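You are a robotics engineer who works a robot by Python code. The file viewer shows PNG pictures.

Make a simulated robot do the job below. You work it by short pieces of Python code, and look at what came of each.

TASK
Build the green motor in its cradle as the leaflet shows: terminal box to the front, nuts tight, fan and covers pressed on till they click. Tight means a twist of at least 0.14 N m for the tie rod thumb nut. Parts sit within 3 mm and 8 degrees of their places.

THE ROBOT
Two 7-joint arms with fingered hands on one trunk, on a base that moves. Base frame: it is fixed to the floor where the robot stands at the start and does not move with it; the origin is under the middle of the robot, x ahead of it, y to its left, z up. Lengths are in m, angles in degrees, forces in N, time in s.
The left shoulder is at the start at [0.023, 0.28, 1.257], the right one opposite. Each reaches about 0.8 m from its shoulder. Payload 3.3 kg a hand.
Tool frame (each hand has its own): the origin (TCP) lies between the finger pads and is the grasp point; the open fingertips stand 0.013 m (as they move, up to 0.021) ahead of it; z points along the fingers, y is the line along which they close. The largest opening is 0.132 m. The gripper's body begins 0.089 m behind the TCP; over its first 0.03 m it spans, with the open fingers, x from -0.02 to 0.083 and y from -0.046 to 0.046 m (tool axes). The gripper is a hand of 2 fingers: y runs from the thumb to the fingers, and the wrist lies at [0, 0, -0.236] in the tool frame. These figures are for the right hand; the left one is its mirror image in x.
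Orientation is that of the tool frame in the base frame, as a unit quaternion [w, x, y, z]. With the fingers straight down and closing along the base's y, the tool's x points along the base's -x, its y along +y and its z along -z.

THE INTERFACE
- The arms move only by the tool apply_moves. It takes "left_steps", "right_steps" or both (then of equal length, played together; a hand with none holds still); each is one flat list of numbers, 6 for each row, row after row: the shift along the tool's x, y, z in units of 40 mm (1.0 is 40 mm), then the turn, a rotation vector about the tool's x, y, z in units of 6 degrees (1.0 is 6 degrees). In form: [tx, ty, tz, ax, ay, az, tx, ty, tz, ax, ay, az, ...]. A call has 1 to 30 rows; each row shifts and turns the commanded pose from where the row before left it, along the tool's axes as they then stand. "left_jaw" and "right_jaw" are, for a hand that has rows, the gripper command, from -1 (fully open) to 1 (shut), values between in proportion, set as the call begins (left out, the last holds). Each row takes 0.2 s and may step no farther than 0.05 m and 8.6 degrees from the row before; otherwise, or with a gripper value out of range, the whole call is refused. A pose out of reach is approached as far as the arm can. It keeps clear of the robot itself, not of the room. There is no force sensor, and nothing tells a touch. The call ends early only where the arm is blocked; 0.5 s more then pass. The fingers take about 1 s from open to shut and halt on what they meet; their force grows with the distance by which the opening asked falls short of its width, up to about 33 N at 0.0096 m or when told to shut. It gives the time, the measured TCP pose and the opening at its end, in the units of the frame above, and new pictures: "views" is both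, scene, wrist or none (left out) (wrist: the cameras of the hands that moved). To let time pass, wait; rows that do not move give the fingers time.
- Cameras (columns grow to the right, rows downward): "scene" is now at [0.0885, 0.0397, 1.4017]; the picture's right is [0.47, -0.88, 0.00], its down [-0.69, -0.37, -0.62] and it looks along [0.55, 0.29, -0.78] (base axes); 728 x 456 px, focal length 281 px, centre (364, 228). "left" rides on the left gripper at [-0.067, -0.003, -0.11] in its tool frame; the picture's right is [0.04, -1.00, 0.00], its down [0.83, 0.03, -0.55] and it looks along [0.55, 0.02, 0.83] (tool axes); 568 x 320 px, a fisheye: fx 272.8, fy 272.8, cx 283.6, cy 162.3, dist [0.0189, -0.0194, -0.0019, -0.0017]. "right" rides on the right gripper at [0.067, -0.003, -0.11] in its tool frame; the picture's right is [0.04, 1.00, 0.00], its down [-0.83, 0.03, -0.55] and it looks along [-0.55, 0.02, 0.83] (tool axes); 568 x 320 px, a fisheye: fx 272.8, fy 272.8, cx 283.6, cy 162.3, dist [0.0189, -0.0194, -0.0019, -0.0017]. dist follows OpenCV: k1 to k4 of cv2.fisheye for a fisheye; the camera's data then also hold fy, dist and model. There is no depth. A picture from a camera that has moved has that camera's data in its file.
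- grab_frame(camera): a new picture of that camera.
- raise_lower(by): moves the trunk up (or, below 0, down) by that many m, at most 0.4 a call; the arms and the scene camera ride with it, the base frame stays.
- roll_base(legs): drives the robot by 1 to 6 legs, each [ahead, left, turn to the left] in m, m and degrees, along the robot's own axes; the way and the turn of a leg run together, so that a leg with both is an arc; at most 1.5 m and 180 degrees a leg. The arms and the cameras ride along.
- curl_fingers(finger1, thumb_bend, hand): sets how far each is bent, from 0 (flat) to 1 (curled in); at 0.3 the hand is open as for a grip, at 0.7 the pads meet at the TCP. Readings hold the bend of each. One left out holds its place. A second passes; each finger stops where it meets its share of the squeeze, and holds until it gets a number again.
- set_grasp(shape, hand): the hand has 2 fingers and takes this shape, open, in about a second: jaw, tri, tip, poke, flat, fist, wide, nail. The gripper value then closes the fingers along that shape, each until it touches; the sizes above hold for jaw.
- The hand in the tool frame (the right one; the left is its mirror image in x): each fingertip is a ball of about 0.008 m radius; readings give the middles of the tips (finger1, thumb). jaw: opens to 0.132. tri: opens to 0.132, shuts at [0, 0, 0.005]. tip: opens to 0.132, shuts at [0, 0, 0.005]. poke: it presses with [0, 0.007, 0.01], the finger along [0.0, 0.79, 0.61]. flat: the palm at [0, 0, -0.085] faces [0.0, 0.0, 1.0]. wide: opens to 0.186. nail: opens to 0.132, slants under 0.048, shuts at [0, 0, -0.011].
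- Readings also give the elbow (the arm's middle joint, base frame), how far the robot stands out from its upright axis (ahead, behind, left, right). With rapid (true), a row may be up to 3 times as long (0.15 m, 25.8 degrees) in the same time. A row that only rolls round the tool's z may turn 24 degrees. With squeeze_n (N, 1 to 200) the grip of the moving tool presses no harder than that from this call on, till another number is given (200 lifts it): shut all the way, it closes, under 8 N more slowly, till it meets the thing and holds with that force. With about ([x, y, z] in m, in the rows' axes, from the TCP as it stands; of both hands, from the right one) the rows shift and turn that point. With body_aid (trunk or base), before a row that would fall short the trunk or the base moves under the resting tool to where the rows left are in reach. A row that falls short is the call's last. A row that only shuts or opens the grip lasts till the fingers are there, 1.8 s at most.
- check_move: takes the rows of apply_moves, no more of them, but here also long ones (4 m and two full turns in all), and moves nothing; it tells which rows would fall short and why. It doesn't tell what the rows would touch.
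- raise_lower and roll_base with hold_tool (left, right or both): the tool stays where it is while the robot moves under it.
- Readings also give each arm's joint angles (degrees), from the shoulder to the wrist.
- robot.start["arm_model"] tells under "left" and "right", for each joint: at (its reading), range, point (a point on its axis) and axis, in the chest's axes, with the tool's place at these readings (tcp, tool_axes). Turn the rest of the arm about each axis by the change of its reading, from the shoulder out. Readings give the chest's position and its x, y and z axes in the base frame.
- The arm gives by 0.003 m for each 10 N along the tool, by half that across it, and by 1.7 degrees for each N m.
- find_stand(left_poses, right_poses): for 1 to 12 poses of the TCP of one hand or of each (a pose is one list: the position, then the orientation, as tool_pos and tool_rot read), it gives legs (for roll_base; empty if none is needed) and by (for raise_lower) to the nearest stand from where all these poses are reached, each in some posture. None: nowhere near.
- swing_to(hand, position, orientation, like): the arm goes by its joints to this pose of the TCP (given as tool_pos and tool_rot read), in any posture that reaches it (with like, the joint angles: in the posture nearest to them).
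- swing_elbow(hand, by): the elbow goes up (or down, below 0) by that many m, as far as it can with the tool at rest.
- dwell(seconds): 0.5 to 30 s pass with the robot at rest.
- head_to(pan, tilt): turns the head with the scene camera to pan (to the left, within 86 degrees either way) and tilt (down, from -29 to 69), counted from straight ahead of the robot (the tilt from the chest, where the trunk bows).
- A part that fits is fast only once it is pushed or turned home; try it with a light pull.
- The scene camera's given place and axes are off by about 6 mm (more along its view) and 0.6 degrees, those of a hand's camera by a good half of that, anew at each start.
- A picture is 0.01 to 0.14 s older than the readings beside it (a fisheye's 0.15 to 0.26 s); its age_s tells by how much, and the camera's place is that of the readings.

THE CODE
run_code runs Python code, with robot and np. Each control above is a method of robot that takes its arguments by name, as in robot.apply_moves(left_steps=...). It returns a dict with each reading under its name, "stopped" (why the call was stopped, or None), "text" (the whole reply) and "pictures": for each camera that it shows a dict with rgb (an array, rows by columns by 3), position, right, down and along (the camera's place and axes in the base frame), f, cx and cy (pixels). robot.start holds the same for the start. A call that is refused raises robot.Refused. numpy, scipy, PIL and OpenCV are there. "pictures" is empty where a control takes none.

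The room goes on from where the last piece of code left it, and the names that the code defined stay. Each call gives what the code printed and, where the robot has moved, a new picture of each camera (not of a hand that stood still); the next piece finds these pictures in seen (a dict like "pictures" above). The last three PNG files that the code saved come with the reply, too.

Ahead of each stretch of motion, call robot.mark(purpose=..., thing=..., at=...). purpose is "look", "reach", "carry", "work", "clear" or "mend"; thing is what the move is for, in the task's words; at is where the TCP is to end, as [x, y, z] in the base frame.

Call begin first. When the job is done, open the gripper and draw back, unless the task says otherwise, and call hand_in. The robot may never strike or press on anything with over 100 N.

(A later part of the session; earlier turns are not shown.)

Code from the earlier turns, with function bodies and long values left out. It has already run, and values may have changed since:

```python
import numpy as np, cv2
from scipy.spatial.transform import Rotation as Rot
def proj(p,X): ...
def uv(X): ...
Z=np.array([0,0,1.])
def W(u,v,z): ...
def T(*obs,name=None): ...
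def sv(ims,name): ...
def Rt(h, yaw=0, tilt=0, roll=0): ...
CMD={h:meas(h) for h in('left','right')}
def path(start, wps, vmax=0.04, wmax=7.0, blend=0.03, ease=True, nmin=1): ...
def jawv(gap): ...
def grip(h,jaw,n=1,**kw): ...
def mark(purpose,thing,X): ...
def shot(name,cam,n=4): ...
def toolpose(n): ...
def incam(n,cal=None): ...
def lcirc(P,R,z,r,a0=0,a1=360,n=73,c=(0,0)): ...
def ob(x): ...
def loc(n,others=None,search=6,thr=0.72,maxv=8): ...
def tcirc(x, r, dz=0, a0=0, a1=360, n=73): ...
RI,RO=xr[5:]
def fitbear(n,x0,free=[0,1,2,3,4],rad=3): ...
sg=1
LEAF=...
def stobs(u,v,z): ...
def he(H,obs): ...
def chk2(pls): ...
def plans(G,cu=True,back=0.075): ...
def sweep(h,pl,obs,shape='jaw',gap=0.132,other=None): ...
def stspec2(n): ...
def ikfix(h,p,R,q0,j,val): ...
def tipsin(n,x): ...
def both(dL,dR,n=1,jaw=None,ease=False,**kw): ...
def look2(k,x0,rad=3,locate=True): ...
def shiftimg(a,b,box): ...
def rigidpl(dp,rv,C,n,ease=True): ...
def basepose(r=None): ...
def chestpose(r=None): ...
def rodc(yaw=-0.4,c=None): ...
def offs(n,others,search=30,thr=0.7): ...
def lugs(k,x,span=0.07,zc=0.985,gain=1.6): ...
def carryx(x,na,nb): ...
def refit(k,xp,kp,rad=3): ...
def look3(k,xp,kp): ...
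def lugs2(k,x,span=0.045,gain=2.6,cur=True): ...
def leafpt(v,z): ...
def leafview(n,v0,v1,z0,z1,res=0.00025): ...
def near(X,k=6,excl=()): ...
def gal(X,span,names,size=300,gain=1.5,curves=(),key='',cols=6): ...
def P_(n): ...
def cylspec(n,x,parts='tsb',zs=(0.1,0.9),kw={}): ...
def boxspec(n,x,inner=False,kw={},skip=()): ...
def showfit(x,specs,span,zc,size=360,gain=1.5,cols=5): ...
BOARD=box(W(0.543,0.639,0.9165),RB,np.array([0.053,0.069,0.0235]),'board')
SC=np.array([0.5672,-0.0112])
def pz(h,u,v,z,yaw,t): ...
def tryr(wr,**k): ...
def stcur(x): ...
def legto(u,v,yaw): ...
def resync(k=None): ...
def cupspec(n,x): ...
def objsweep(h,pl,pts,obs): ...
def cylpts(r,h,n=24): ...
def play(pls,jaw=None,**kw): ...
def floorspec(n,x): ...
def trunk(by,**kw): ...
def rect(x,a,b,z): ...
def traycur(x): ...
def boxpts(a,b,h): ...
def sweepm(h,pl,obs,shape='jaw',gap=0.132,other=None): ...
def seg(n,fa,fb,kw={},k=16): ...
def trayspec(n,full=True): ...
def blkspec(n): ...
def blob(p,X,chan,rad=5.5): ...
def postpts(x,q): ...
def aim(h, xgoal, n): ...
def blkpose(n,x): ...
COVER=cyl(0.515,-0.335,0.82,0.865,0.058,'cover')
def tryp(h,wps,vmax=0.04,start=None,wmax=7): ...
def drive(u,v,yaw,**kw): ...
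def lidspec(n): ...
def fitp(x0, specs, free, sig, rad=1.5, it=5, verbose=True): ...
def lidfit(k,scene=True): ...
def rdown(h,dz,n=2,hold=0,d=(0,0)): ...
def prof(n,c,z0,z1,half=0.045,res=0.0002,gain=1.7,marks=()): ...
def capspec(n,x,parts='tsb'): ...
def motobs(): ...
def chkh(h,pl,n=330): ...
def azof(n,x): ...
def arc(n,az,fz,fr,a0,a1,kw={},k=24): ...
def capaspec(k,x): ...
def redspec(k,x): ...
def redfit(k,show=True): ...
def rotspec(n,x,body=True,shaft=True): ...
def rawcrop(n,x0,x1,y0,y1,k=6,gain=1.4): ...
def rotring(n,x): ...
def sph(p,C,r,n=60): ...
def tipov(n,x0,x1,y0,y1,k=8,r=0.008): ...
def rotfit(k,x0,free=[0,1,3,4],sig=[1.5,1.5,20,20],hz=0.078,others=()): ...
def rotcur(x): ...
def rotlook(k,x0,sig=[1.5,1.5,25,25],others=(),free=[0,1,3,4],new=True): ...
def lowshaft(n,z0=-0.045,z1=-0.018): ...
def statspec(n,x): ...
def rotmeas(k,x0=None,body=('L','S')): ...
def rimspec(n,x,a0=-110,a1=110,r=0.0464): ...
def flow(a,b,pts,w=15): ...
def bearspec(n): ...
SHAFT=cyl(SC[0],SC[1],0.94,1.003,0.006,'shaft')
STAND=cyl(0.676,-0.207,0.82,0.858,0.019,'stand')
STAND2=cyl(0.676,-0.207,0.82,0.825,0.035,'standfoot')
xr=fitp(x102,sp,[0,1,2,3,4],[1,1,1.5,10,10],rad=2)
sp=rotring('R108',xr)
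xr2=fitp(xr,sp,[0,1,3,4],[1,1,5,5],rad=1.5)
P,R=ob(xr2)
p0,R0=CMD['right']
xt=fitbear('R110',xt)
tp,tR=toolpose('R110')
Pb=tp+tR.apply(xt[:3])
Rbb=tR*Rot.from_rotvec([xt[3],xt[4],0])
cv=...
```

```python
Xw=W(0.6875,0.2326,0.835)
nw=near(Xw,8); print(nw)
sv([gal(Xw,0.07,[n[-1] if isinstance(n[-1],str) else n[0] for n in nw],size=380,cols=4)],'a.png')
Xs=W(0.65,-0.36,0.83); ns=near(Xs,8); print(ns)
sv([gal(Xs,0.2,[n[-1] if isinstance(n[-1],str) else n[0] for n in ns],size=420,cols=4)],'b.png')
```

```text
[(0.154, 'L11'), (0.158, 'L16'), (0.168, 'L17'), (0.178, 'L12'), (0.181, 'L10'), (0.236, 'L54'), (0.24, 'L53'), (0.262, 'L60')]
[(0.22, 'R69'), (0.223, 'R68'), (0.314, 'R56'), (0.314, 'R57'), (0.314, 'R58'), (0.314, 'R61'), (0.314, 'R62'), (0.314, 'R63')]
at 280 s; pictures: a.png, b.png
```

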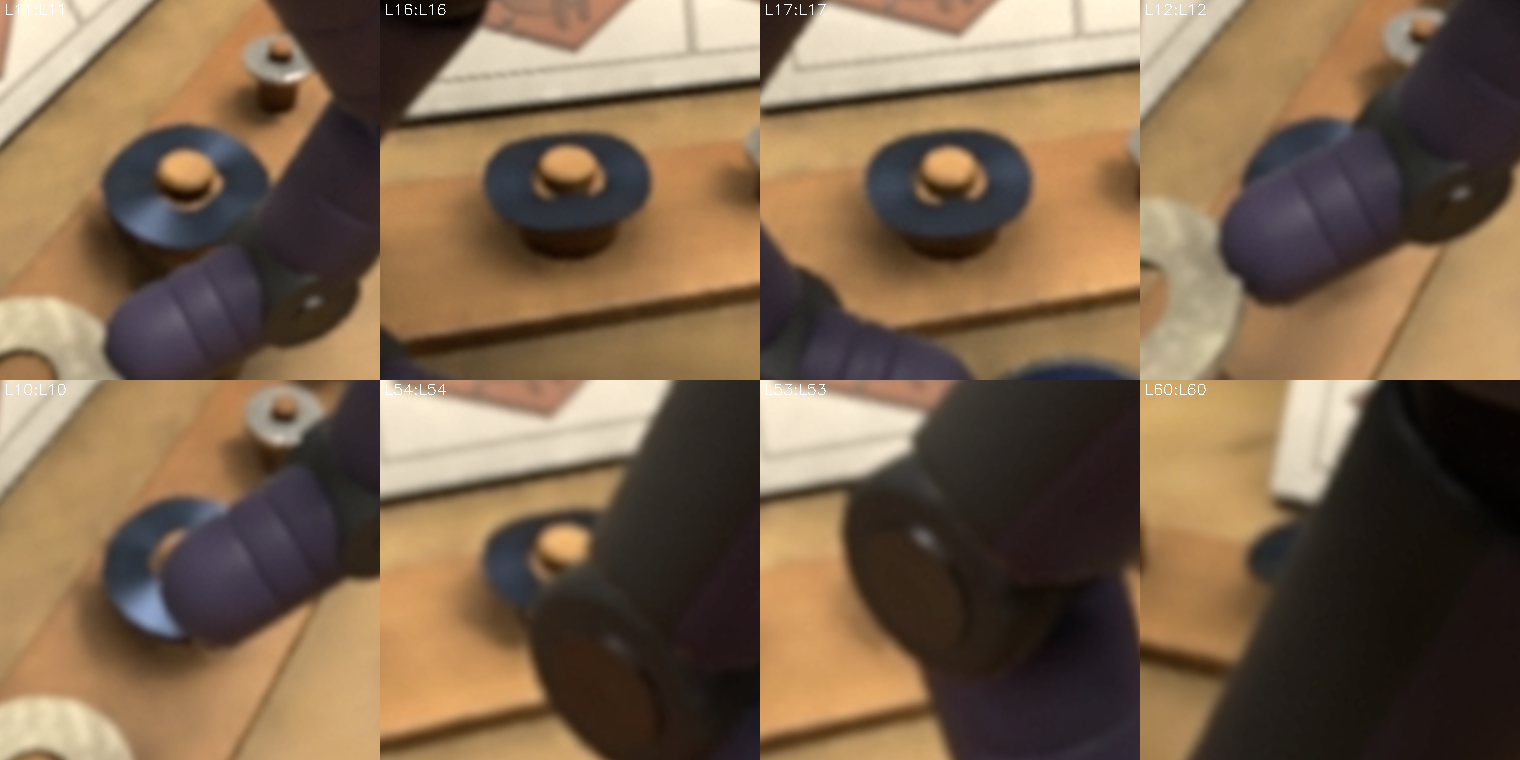

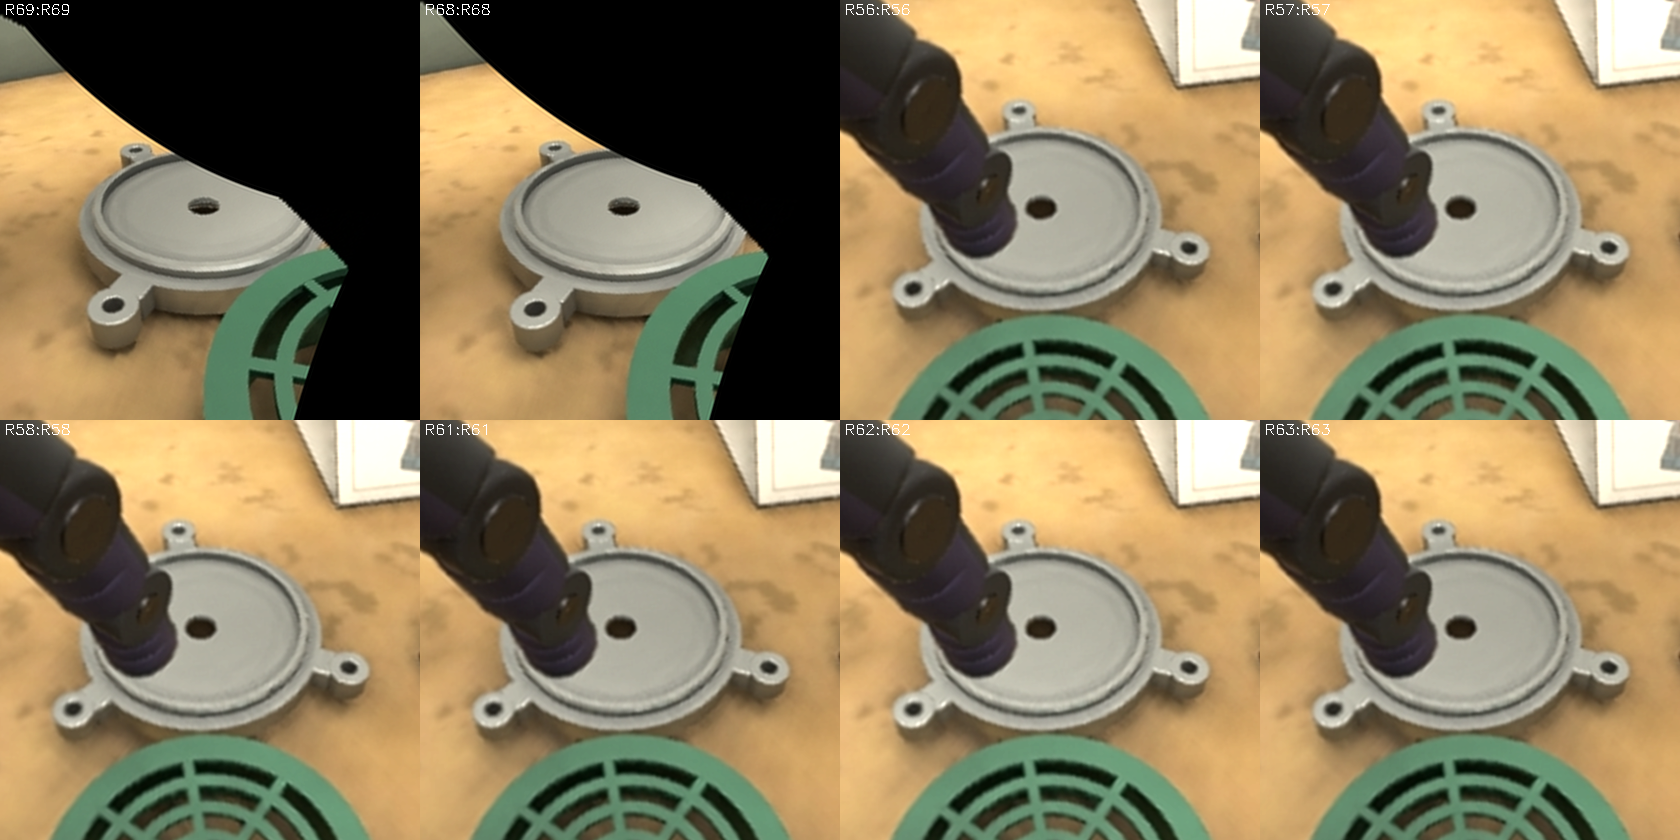

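```python
Xl=W(0.7415+0.554*0.11,0.05,0.93)
print(near(Xl,8)); print(near(W(0.7415+0.554*0.11,-0.1,0.93),8)); print(near(W(0.7415+0.554*0.04,0.2,0.86),8))
sv([np.clip(leafview('R96',-0.16,0.06,0.88,1.0,0.00016),0,255).astype(np.uint8)],'a.png')
sv([np.clip(leafview('R99',-0.16,0.26,0.82,1.0,0.00026),0,255).astype(np.uint8)],'b.png')
sv([np.clip(leafview('L16',0.02,0.26,0.82,0.92,0.00016),0,255).astype(np.uint8)],'c.png')
```

```text
[(0.279, 'L79'), (0.279, 'L80'), (0.282, 'L78'), (0.283, 'L77'), (0.284, 'L56'), (0.284, 'L57'), (0.313, 'L55'), (0.341, 'R102')]
[(0.271, 'R91'), (0.272, 'R90'), (0.273, 'R92'), (0.274, 'L58'), (0.276, 'R89'), (0.277, 'R93'), (0.283, 'L83'), (0.283, 'R94')]
[(0.215, 'L12'), (0.216, 'L10'), (0.247, 'L32'), (0.267, 'L23'), (0.267, 'L24'), (0.272, 'L34'), (0.273, 'L33'), (0.292, 'L37')]
at 280 s; pictures: a.png, b.png, c.png
```

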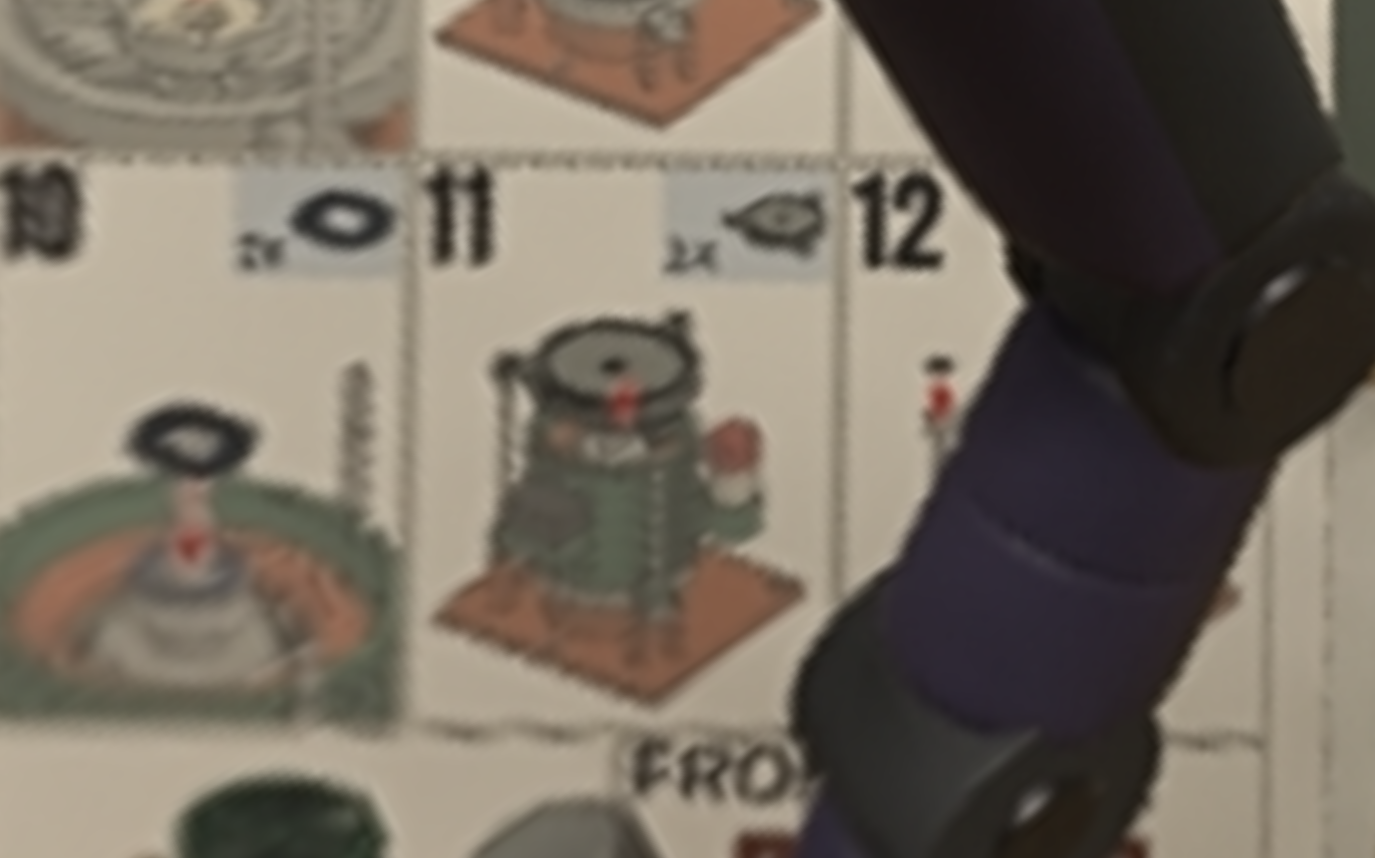

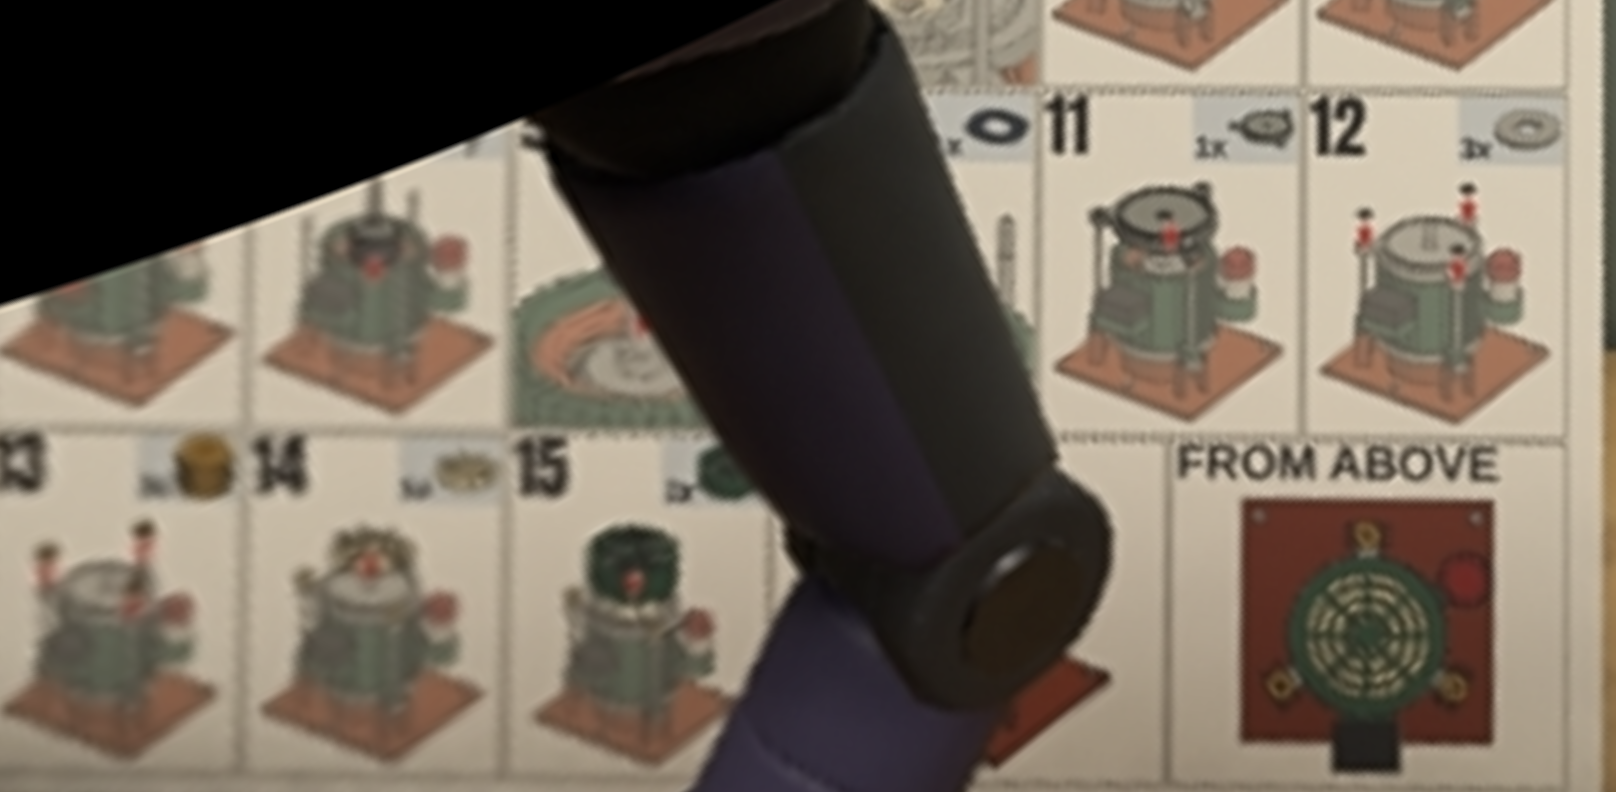

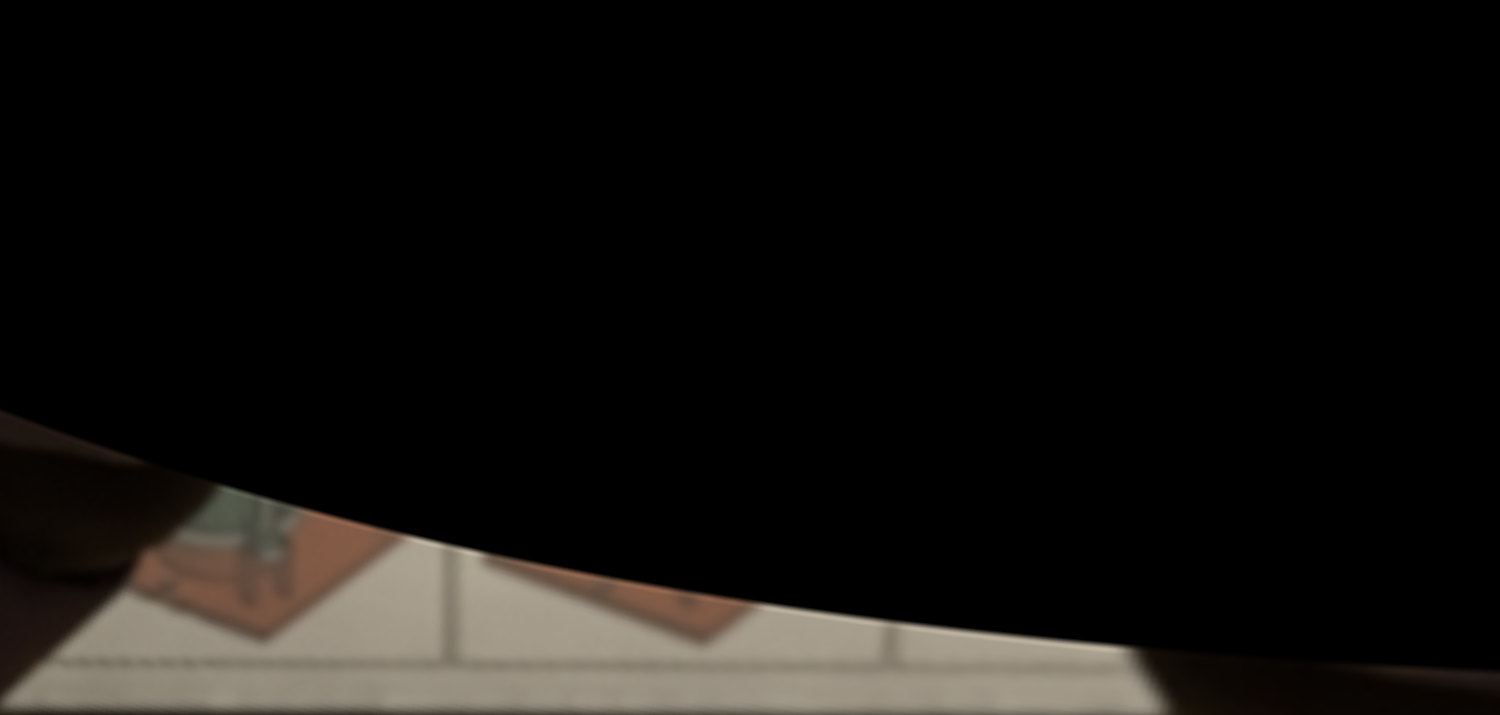

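```python
print(near(Xs,30))
sv([gal(Xs,0.19,['R68','R56','R77','S96','R51','S104'],size=600,cols=3,key='sh')],'a.png')
```

```text
[(0.22, 'R69'), (0.223, 'R68'), (0.314, 'R56'), (0.314, 'R57'), (0.314, 'R58'), (0.314, 'R61'), (0.314, 'R62'), (0.314, 'R63'), (0.314, 'R64'), (0.349, 'R51'), (0.35, 'R55'), (0.375, 'R13'), (0.376, 'R21'), (0.376, 'R8'), (0.385, 'R78'), (0.385, 'R81'), (0.386, 'R77'), (0.386, 'R79'), (0.386, 'R80'), (0.386, 'R82'), (0.386, 'R83'), (0.386, 'R84'), (0.417, 'L58'), (0.42, 'L13'), (0.427, 'R6'), (0.43, 'L57'), (0.431, 'L82'), (0.431, 'L83'), (0.433, 'L56'), (0.434, 'L84')]
at 280 s; pictures: a.png
```

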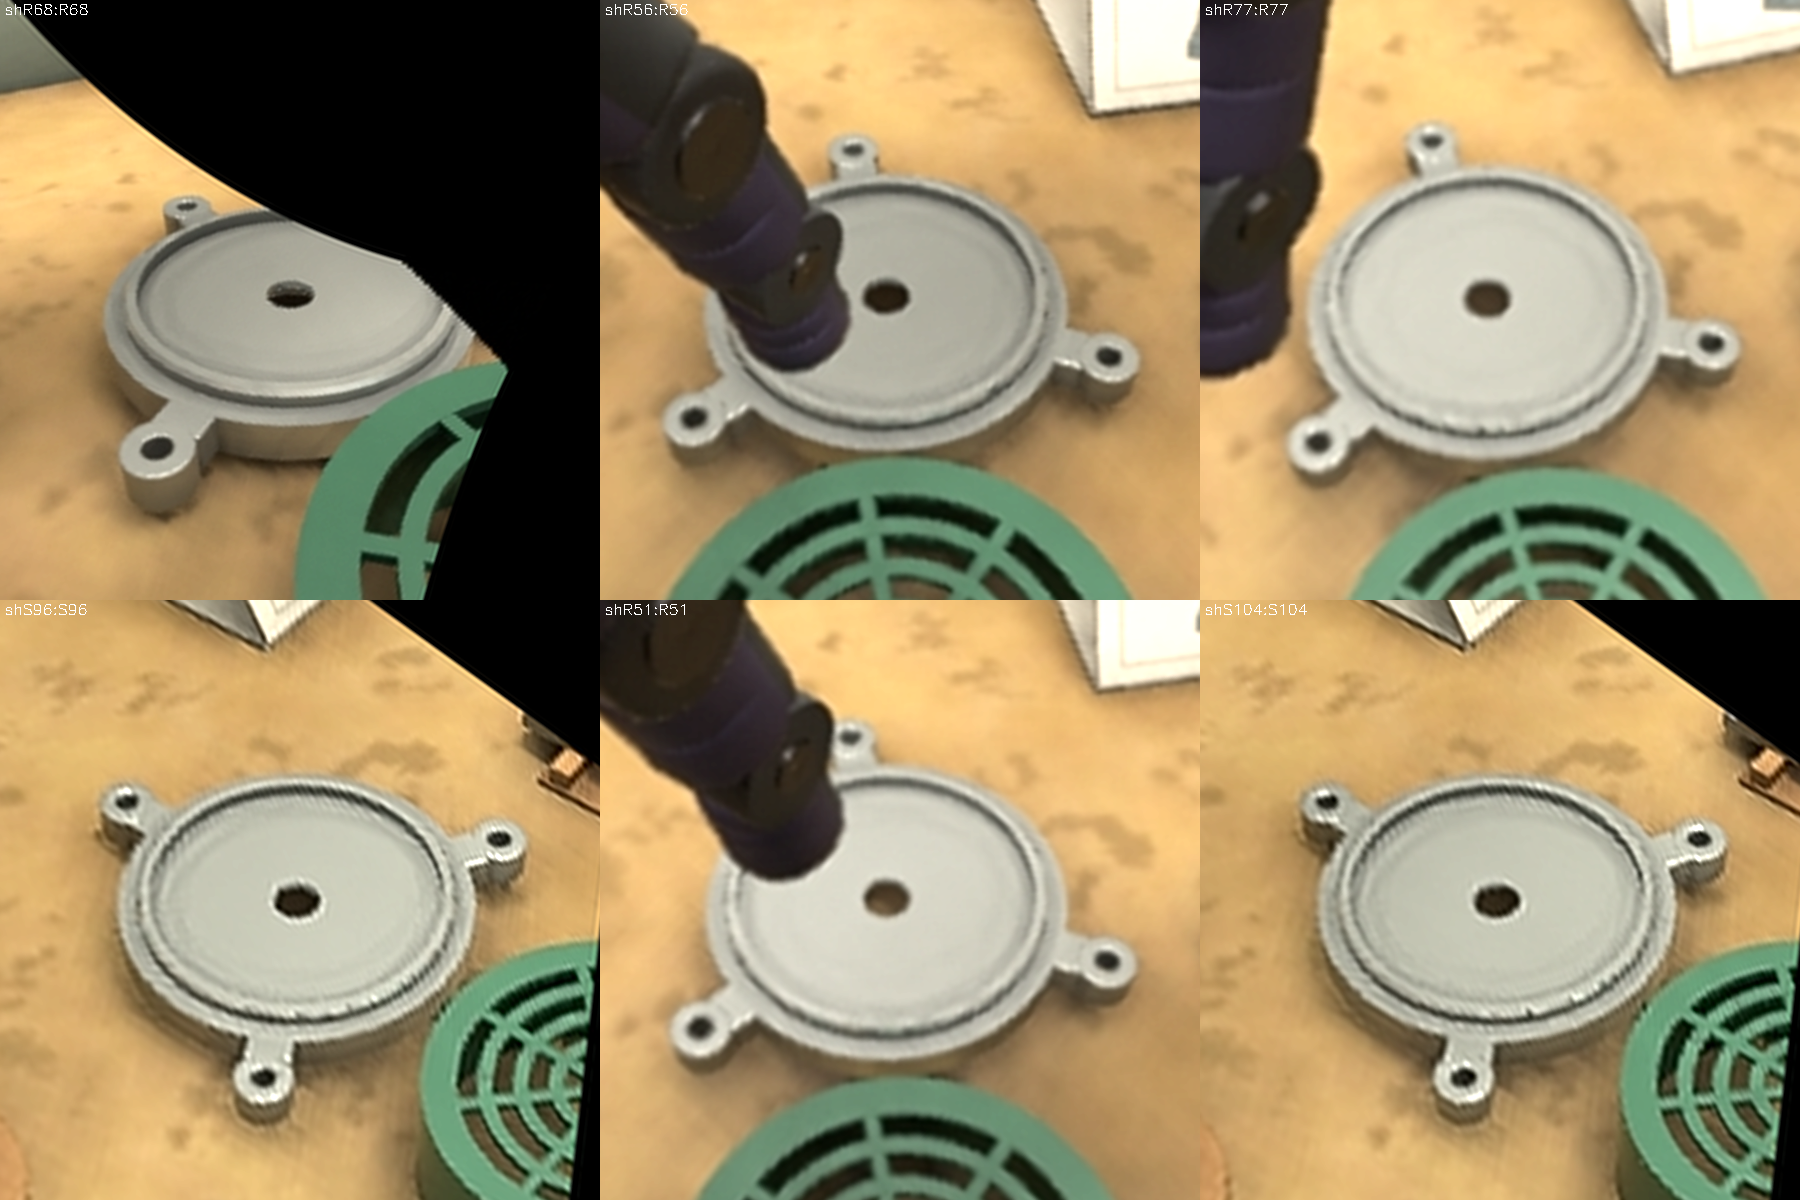

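```python
E1=T(('shR68',187,206),('shR56',252,149),('shR77',231,141),('shS96',126,201),('shR51',250,136))
E2=T(('shR68',156,447),('shR56',93,417),('shR77',116,442),('shS96',263,478),('shR51',99,428))
E3=T(('shR56',508,356),('shR77',511,343),('shS96',499,239),('shR51',507,360))
C0=T(('shR68',290,295),('shR56',286,297),('shR77',286,299),('shS96',297,300),('shR51',286,298))
for e in(E1,E2,E3,C0): print(e)
c=(E1[0]+E2[0]+E3[0])/3; print(c)
for e in(E1,E2,E3): d=e[0]-c; print(np.hypot(*d[:2]),np.degrees(np.arctan2(d[1],d[0])))
```

```text
(array([ 0.718 , -0.3554,  0.8355]), array([-0.1,  0.1, -0. , -0.2, -0.1,  0.2, -0.1,  0. ,  0.1, -0. ]))
(array([ 0.6128, -0.294 ,  0.8359]), array([-0. , -0.4,  0.2, -0. , -0. , -0. ,  0. , -0.1, -0.1,  0.2]))
(array([ 0.6123, -0.4154,  0.8361]), array([-0.1, -0.1, -0. ,  0.1,  0. , -0. ,  0.2,  0. ]))
(array([ 0.6477, -0.355 ,  0.8355]), array([-0.4, -0.2, -0.1,  0.2, -0.1, -0.2, -0.4, -0.1,  0.1,  0. ]))
[ 0.6477 -0.3549  0.8358]
0.07029568778511289 -0.3742981128728813
0.07020581874706365 119.77905413025731
0.07008789817770647 -120.36129501073572
at 280 s; pictures: none, as the robot has not moved
```

```python
xsh=np.r_[0.6477,-0.3549,0.82,0,0,np.radians(-0.3)]
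xw0=np.r_[0.6875,0.2326,0.8375,0,0,0,0.0155,0.0072]
def ringspec(n,a0=0,a1=360,inner=True,kw={}):
    o=[(n,lambda x:lcirc(*ob(x),0,x[6],a0,a1,40),kw)]
    return o
sp=sum([ringspec(n) for n in ['L11','L16','L17','R99','R108','R110']],[])
xw=fitp(xw0,sp,[0,1,2,3,4,6],[2,2,2,50,50,1],rad=2)
P,R=ob(xw)
sv([gal(P,0.05,['L11','L16','L10','R99','R108','R110'],size=300,curves=[lcirc(P,R,0,xw[6]),lcirc(P,R,0,0.0072),lcirc(P,R,0.006,0.005)])],'a.png')
```

```text
fit [0.688  0.233  0.8375] deg [-0.77  0.73  0.  ] [0.0154 0.0072] sd [0.12 0.08 0.12 8.43 9.65 0.07] n [35, 40, 40, 37, 38, 39] med [0.06, 0.07, -0.06, -0.06, -0.05, -0.06]
at 280 s; pictures: a.png
```

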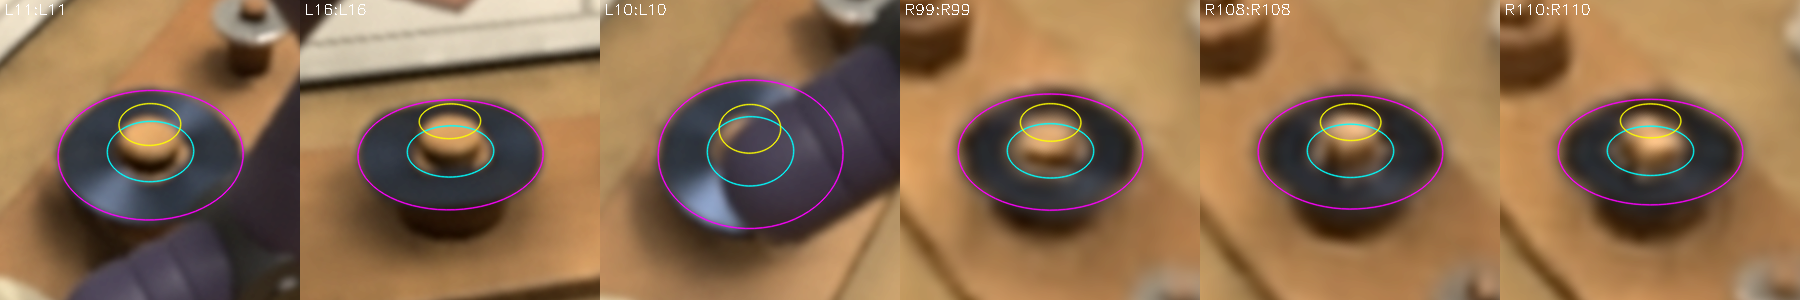

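```python
p0,R0=CMD['right']; tp,tR=toolpose('R110')
mark('clear','second bearing',tp+Z*0.06)
play({'right':[(p0+Z*0.0005,R0),(p0+Z*0.001,R0)]+[(p0+Z*dz,R0) for dz in (0.006,0.025,0.05,0.06)]},{'right':jawv(0.044)})
shot('R111','right',8); loc('R111'); shot('L111','left',10); loc('L111')
P,R=ob(xr2); sp=[('R111',lambda x:lcirc(*ob(x),0.010,RI,0,360,30),dict(ch=[-1,0,1],sign=-sg)),('R111',lambda x:lcirc(*ob(x),0.010,RO,0,360,36),dict(ch=[-1,0,1],sign=sg))]
xb2=fitp(np.r_[0.568,-0.011,0.9562,0,0,0],sp,[0,1,2],[1,1,1],rad=2)
Pb,Rbb=ob(xb2)
sv([gal(Pb+Z*0.01,0.09,['R111','L111'],size=520,curves=[lcirc(Pb,Rbb,0.01,0.016),lcirc(Pb,Rbb,0.0,0.016),lcirc(P,R,0.1132,0.0042)])],'a.png')
Rs0=Rt('right',0,0); Rl=Rt('left',-80,0)
plr=path(CMD['right'],[(W(0.60,-0.12,1.025),Rt('right',30,0)),(W(xsh[0],xsh[1]+0.01,0.92),Rs0),(W(xsh[0],xsh[1],0.862),Rs0)],vmax=0.045)
pll=path(CMD['left'],[(W(xw[0]-0.006,xw[1]-0.003,0.90),Rl),(W(xw[0],xw[1],0.856),Rl)],vmax=0.022)
chkh('right',plr); chkh('left',pll)
sweepm('right',plr,motobs()+[SHAFT,STAND,STAND2,LEAF,COVER],'jaw',0.132); sweepm('left',pll,motobs()+[LEAF,BOARD],'jaw',0.06)
```

```text
right t 282.0 stop None uvz [ 0.5658 -0.0097  1.0267] ytr [45.03  0.16 -0.04] err mm [-2.2  1.6 -0.1] deg [-0.04 -0.16 -0.03] gap 0.0439 tips [[0.0007, 0.0293, 0.005], [-0.0003, -0.0306, 0.0039]] q [119.3, -9.0, -104.6, 96.3, -67.4, 25.5, 61.9]
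R111 matches [('S52', 219), ('R107', 213), ('S107', 202), ('S98', 195), ('S61', 194), ('S59', 193), ('S55', 193), ('S77', 188)]
S52 R111 80 0.21 | S55 R111 80 0.21 | S59 R111 80 0.26 | S61 R111 80 0.26 | S77 R111 80 0.20 | S98 R111 80 0.21 | R107 R111 80 0.16 | S107 R111 80 0.19 | 
R111 [-0.4 -2.1  3.4] [ 0.03 -0.07  0.  ] | 
tool [ 0.5666 -0.0106  1.023 ] [45.1   0.16  0.02]
L111 matches [('L107', 120), ('L108', 117), ('L98', 116), ('L104', 115), ('L95', 114), ('L97', 109), ('L92', 108), ('L96', 107)]
L92 L111 80 0.22 | L95 L111 80 0.23 | L96 L111 80 0.15 | L97 L111 80 0.15 | L98 L111 80 0.15 | L104 L111 80 0.15 | L107 L111 80 0.12 | L108 L111 80 0.14 | 
L111 [-0.   0.1 -1.7] [-0.17  0.05  0.16] | 
tool [0.5996 0.168  1.0213] [-79.87  19.81   0.12]
fit [ 0.5681 -0.0109  0.9567] deg [0. 0. 0.] [] sd [0.21 0.2  0.7 ] n [24, 32] med [0.19, 0.07]
11 every row is in reach
11 every row is in reach
right clearance mm [('shaft', (15.7, 'distal', 2)), ('capacitor', (26.4, 'distal', 4)), ('rod120', (28.9, 'distal', 0)), ('rod240', (32.3, 'distal', 3)), ('stator', (39.2, 'distal', 3))]
left clearance mm [('leaflet', (17.1, 'middle', 10)), ('rod120', (105.8, 'distal', 0)), ('stator', (116.7, 'distal', 0)), ('box', (162.2, 'distal', 0)), ('rod0', (199.8, 'DIP', 5))]
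at 282 s; pictures: scene, right, a.png
```

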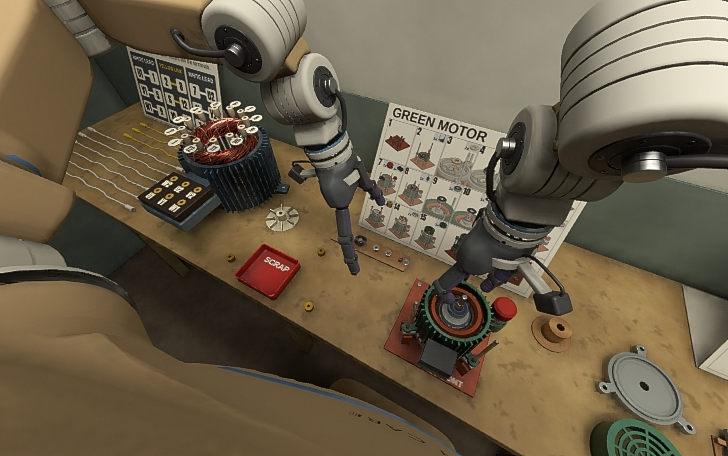

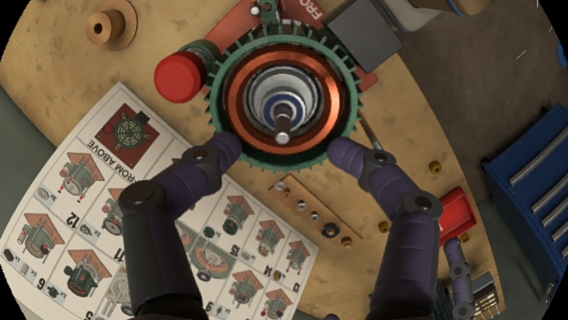

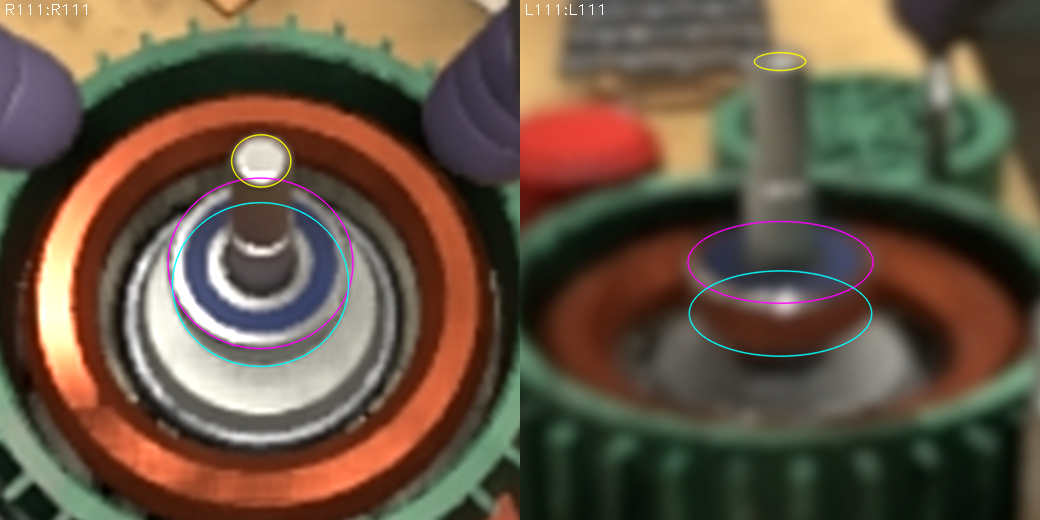

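```python
mark('reach','wave washer (left hand) and top shield (right hand)',W(xw[0],xw[1],0.843))
play({'right':plr+[plr[-1]],'left':pll+[pll[-1]]},{'right':-1,'left':jawv(0.042)})
shot('R112','right',8); loc('R112'); shot('L112','left',10); loc('L112'); shot('S112','scene',8); loc('S112')
sp=ringspec('L112'); xw1=fitp(xw,sp,[0,1,2],[3,3,0.7],rad=3)
tp,tR=toolpose('L112'); print('washer in tool',np.round(tR.inv().apply(ob(xw1)[0]-tp)*1e3,2))
sv([showfit(xw1,sp,0.08,0,size=560,cols=1),tipov('L112',215,355,90,230,k=4)],'a.png')
```

```text
right t 285.3 stop None uvz [ 0.6484 -0.3538  0.8622] ytr [-0.05 -0.    0.  ] err mm [0.7 1.1 0.2] deg [0.   0.   0.05] gap 0.132 tips [[0.0, 0.0741, 0.0057], [-0.0002, -0.0752, 0.0045]] q [98.9, 42.5, -125.0, 95.4, -60.1, 3.2, 52.0]
left t 285.3 stop None uvz [0.6873 0.2353 0.8558] ytr [-80.22  -0.16   0.03] err mm [-0.7  2.3 -0.2] deg [ 0.03 -0.16  0.22] gap 0.0425 tips [[-0.0003, 0.0291, 0.005], [0.0, -0.029, 0.0041]] q [94.3, 22.4, -120.4, 82.1, -61.6, 6.8, -19.6]
R112 matches [('S98', 239), ('S107', 238), ('R8', 229), ('R13', 229), ('S96', 227), ('R21', 227), ('S55', 222), ('S52', 220)]
R8 R112 80 0.43 | R13 R112 80 0.23 | R21 R112 80 0.24 | S52 R112 80 0.18 | S55 R112 80 0.19 | S96 R112 80 0.16 | S98 R112 80 0.17 | S107 R112 80 0.15 | 
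R112 [-2.  -1.  -0.2] [ 0.01  0.08 -0.01] | 
tool [ 0.6479 -0.3559  0.8618] [ 0.04 -0.02 -0.07]
L112 matches [('S75', 110), ('S76', 109), ('S71', 108), ('S70', 108), ('S73', 107), ('S72', 106), ('S74', 105), ('L51', 93)]
L51 L112 80 0.46 | S70 L112 80 0.30 | S71 L112 80 0.33 | S72 L112 80 0.30 | S73 L112 80 0.34 | S74 L112 80 0.31 | S75 L112 80 0.34 | S76 L112 80 0.30 | 
L112 [-0.5  0.9 -0.1] [-0.06  0.1   0.08] | 
tool [0.6871 0.2332 0.8564] [-80.22  -0.03   0.15]
S112 matches [('S77', 779), ('S61', 755), ('S55', 727), ('S107', 721), ('S98', 697), ('S96', 667), ('S97', 663), ('S56', 652)]
S55 S112 80 0.23 | S56 S112 80 0.16 | S61 S112 80 0.20 | S77 S112 80 0.17 | S96 S112 80 0.15 | S97 S112 80 0.17 | S98 S112 80 0.15 | S107 S112 80 0.18 | 
S112 [-0.   0.3  0. ] [ 0.01 -0.01  0.  ] | 
fit [0.688  0.233  0.8377] deg [-0.77  0.73  0.  ] [0.0154 0.0072] sd [0.1  0.25 0.49] n [40] med [0.02]
washer in tool [ 0.33 -0.88 18.71]
at 285 s; pictures: scene, right, left, a.png
```

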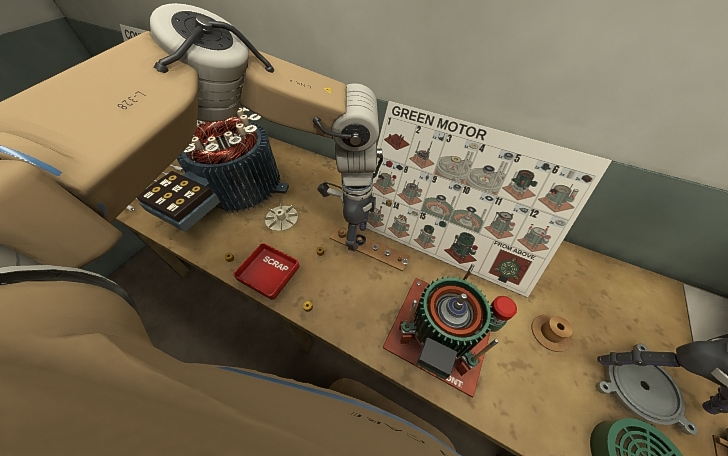

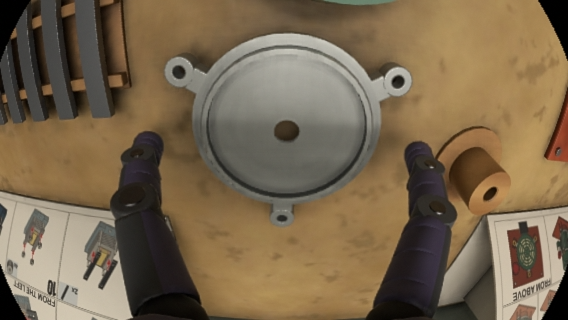

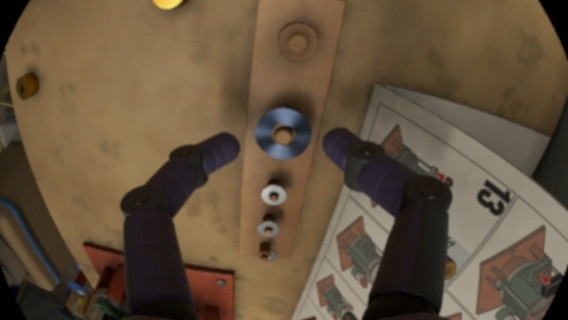

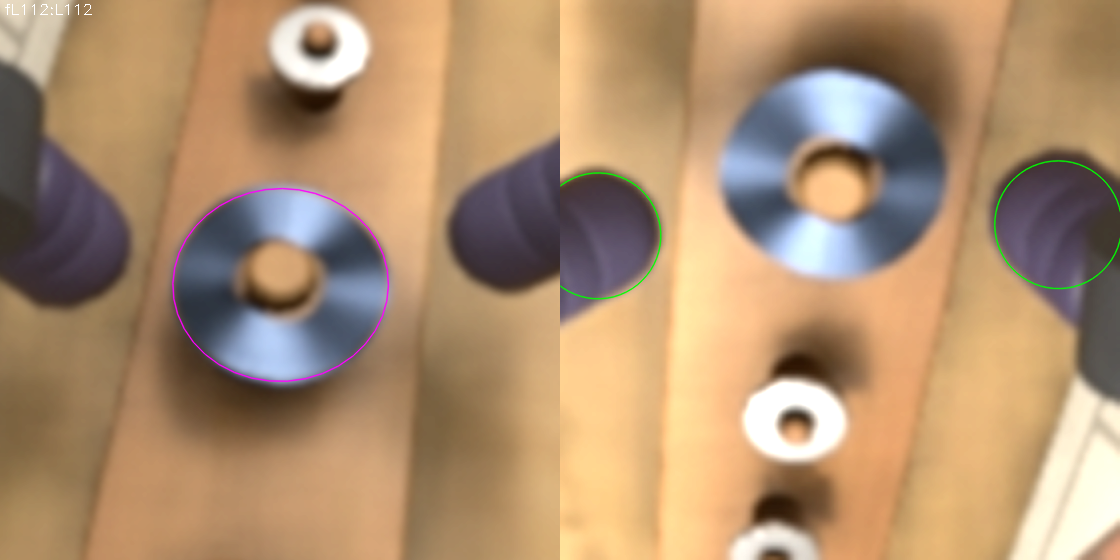

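```python
p0,R0=CMD['left']; D=R0.apply([0.0003,-0.0004,0.0141])
play({'left':[(p0+D*s,R0) for s in (0.5,0.9,1,1)]},{'left':jawv(0.038)})
shot('L113','left',10); loc('L113')
xw1=fitp(xw,ringspec('L113'),[0,1,2],[3,3,0.7],rad=3); tp,tR=toolpose('L113'); d=tR.inv().apply(ob(xw1)[0]-tp); print('washer in tool',np.round(d*1e3,2))
def fitring(n,x0,r,free=[0,1,2,3,4],sig=[1,1,1,100,100],rad=2.5,ri=None,a=(0,360)):
    c=incam(n); sp=[(c,lambda x:tcirc(x,r,0,a[0],a[1],60),{})]+([(c,lambda x:tcirc(x,ri,0,0,360,30),{})] if ri else [])
    x=fitp(np.r_[x0[:5],0],sp,free,sig,rad=rad,verbose=False); print('ring in tool mm',np.round(x[:3]*1e3,2),'tilt',np.round(np.degrees(x[3:5]),1)); return x[:5]
def ringov(n,x,rs,box=(215,355,90,230),k=4):
    im=tipov(n,*box,k=k); c=incam(n)
    for r in rs:
        m=(proj(c,tcirc(x,r))-[box[0],box[2]]+0.5)*k-0.5; cv2.polylines(im,[np.round(m*16).astype(np.int32)],False,(255,0,255),1,cv2.LINE_AA,4)
    return im
if abs(d[2]-0.0047)<0.0012:
    grip('left',1,1,squeeze_n=4)
    shot('L114','left',10); xt=fitring('L114',np.r_[d,0,0],0.0154)
    p0,R0=CMD['left']; mark('carry','wave washer',W(SC[0],SC[1],0.976))
    play({'left':[(p0+Z*dz,R0) for dz in (0.004,0.011,0.02)]})
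    shot('L115','left',10); xt=fitring('L115',xt,0.0154)
    sv([tipov('L113',215,355,90,230,k=4),tipov('L114',215,355,90,230,k=4),ringov('L115',xt,[0.0154])],'a.png')
```

```text
left t 286.3 stop None uvz [0.6878 0.2351 0.8432] ytr [-80.06  -0.16   0.03] err mm [-0.7  2.3  1.3] deg [ 0.03 -0.16  0.06] gap 0.0372 tips [[0.0001, 0.0271, 0.0051], [0.0001, -0.0287, 0.0052]] q [92.5, 21.7, -120.9, 80.2, -60.4, 6.2, -20.5]
L113 matches [('L112', 142), ('S75', 106), ('S76', 105), ('S72', 105), ('S70', 105), ('S73', 103), ('S71', 103), ('S74', 101)]
S70 L113 80 0.29 | S71 L113 80 0.33 | S72 L113 80 0.33 | S73 L113 80 0.33 | S74 L113 80 0.30 | S75 L113 80 0.33 | S76 L113 80 0.30 | L112 L113 80 0.24 | 
L113 [-0.3 -0.2 -0.2] [-0.14  0.03  0.09] | 
tool [0.6878 0.2341 0.843 ] [-80.22  -0.01   0.13]
fit [0.6881 0.2332 0.8377] deg [-0.77  0.73  0.  ] [0.0154 0.0072] sd [0.1  0.27 0.47] n [40] med [0.09]
washer in tool [ 0.94 -0.06  5.26]
left t 287.6 stop None uvz [0.6875 0.235  0.8432] ytr [-80.06  -0.16   0.03] err mm [-0.9  2.2  1.3] deg [ 0.03 -0.16  0.06] gap 0.0217 tips [[0.0007, 0.0158, 0.004], [-0.0001, -0.0169, 0.0038]] q [92.5, 21.7, -120.9, 80.3, -60.4, 6.1, -20.5]
ring in tool mm [ 0.74 -0.12  5.36] tilt [-3.9 -5.6]
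left t 288.7 stop None uvz [0.6874 0.2346 0.8636] ytr [-80.06  -0.16   0.03] err mm [-1.   1.8  1.7] deg [ 0.03 -0.16  0.06] gap 0.0096 tips [[-0.0006, 0.0115, 0.0049], [-0.0002, -0.0131, 0.0045]] q [95.8, 22.3, -121.5, 83.0, -61.1, 7.7, -18.7]
ring in tool mm [0.45 1.34 5.64] tilt [  3.1 -10.6]
at 289 s; pictures: scene, left, a.png
```

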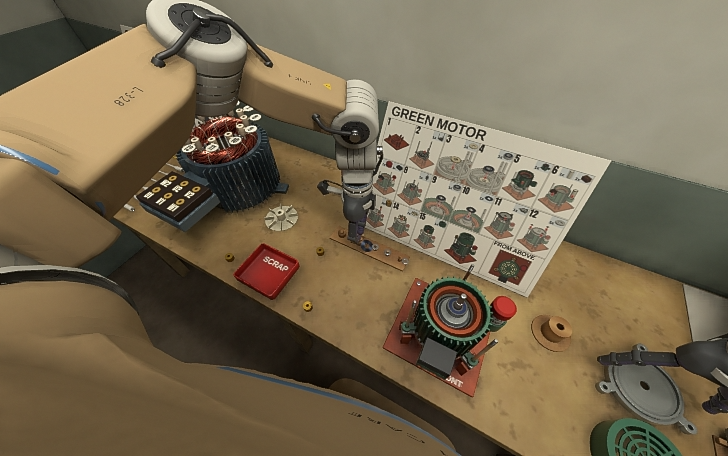

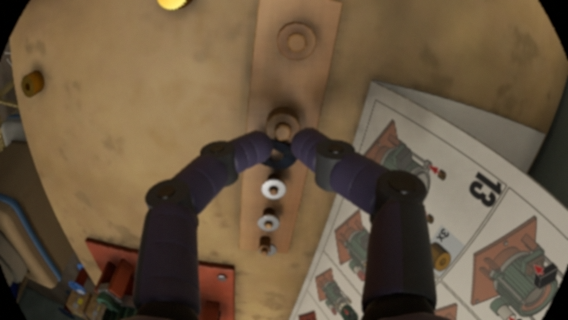

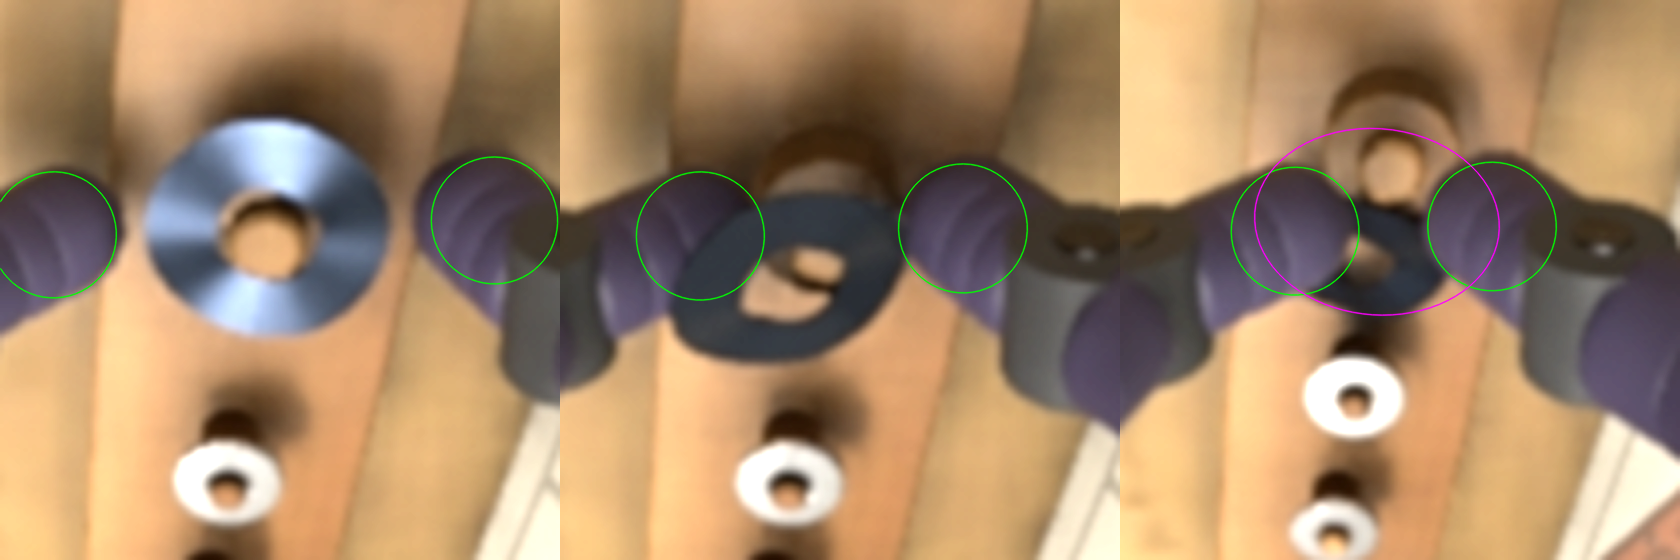

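```python
shot('L116','left',12); loc('L116'); shot('S116','scene',10); loc('S116')
X=W(0.688,0.215,0.83)
sv([gal(X,0.09,['L116','S116','S112'],size=600)],'a.png')
r=robot.grab_frame(camera='left'); print(r.get('left_finger_gap'))
```

```text
L116 matches [('L112', 153), ('L113', 127), ('S76', 116), ('S75', 115), ('S73', 113), ('S74', 112), ('S71', 112), ('S72', 111)]
S71 L116 80 0.30 | S72 L116 80 0.28 | S73 L116 80 0.30 | S74 L116 80 0.29 | S75 L116 80 0.31 | S76 L116 80 0.29 | L112 L116 80 0.17 | L113 L116 80 0.22 | 
L116 [-0.2 -0.8 -0.1] [-0.15  0.07  0.15] | 
tool [0.6873 0.2338 0.863 ] [-80.22   0.01   0.19]
S116 matches [('S112', 978), ('S77', 793), ('S61', 760), ('S55', 749), ('S107', 736), ('S98', 719), ('S96', 677), ('S97', 676)]
S55 S116 80 0.34 | S61 S116 80 0.27 | S77 S116 80 0.27 | S96 S116 80 0.16 | S97 S116 80 0.18 | S98 S116 80 0.16 | S107 S116 80 0.20 | S112 S116 80 0.11 | 
S116 [0.1 0.3 0.1] [ 0.01 -0.01  0.  ] | 
None
at 289 s; pictures: a.png
```

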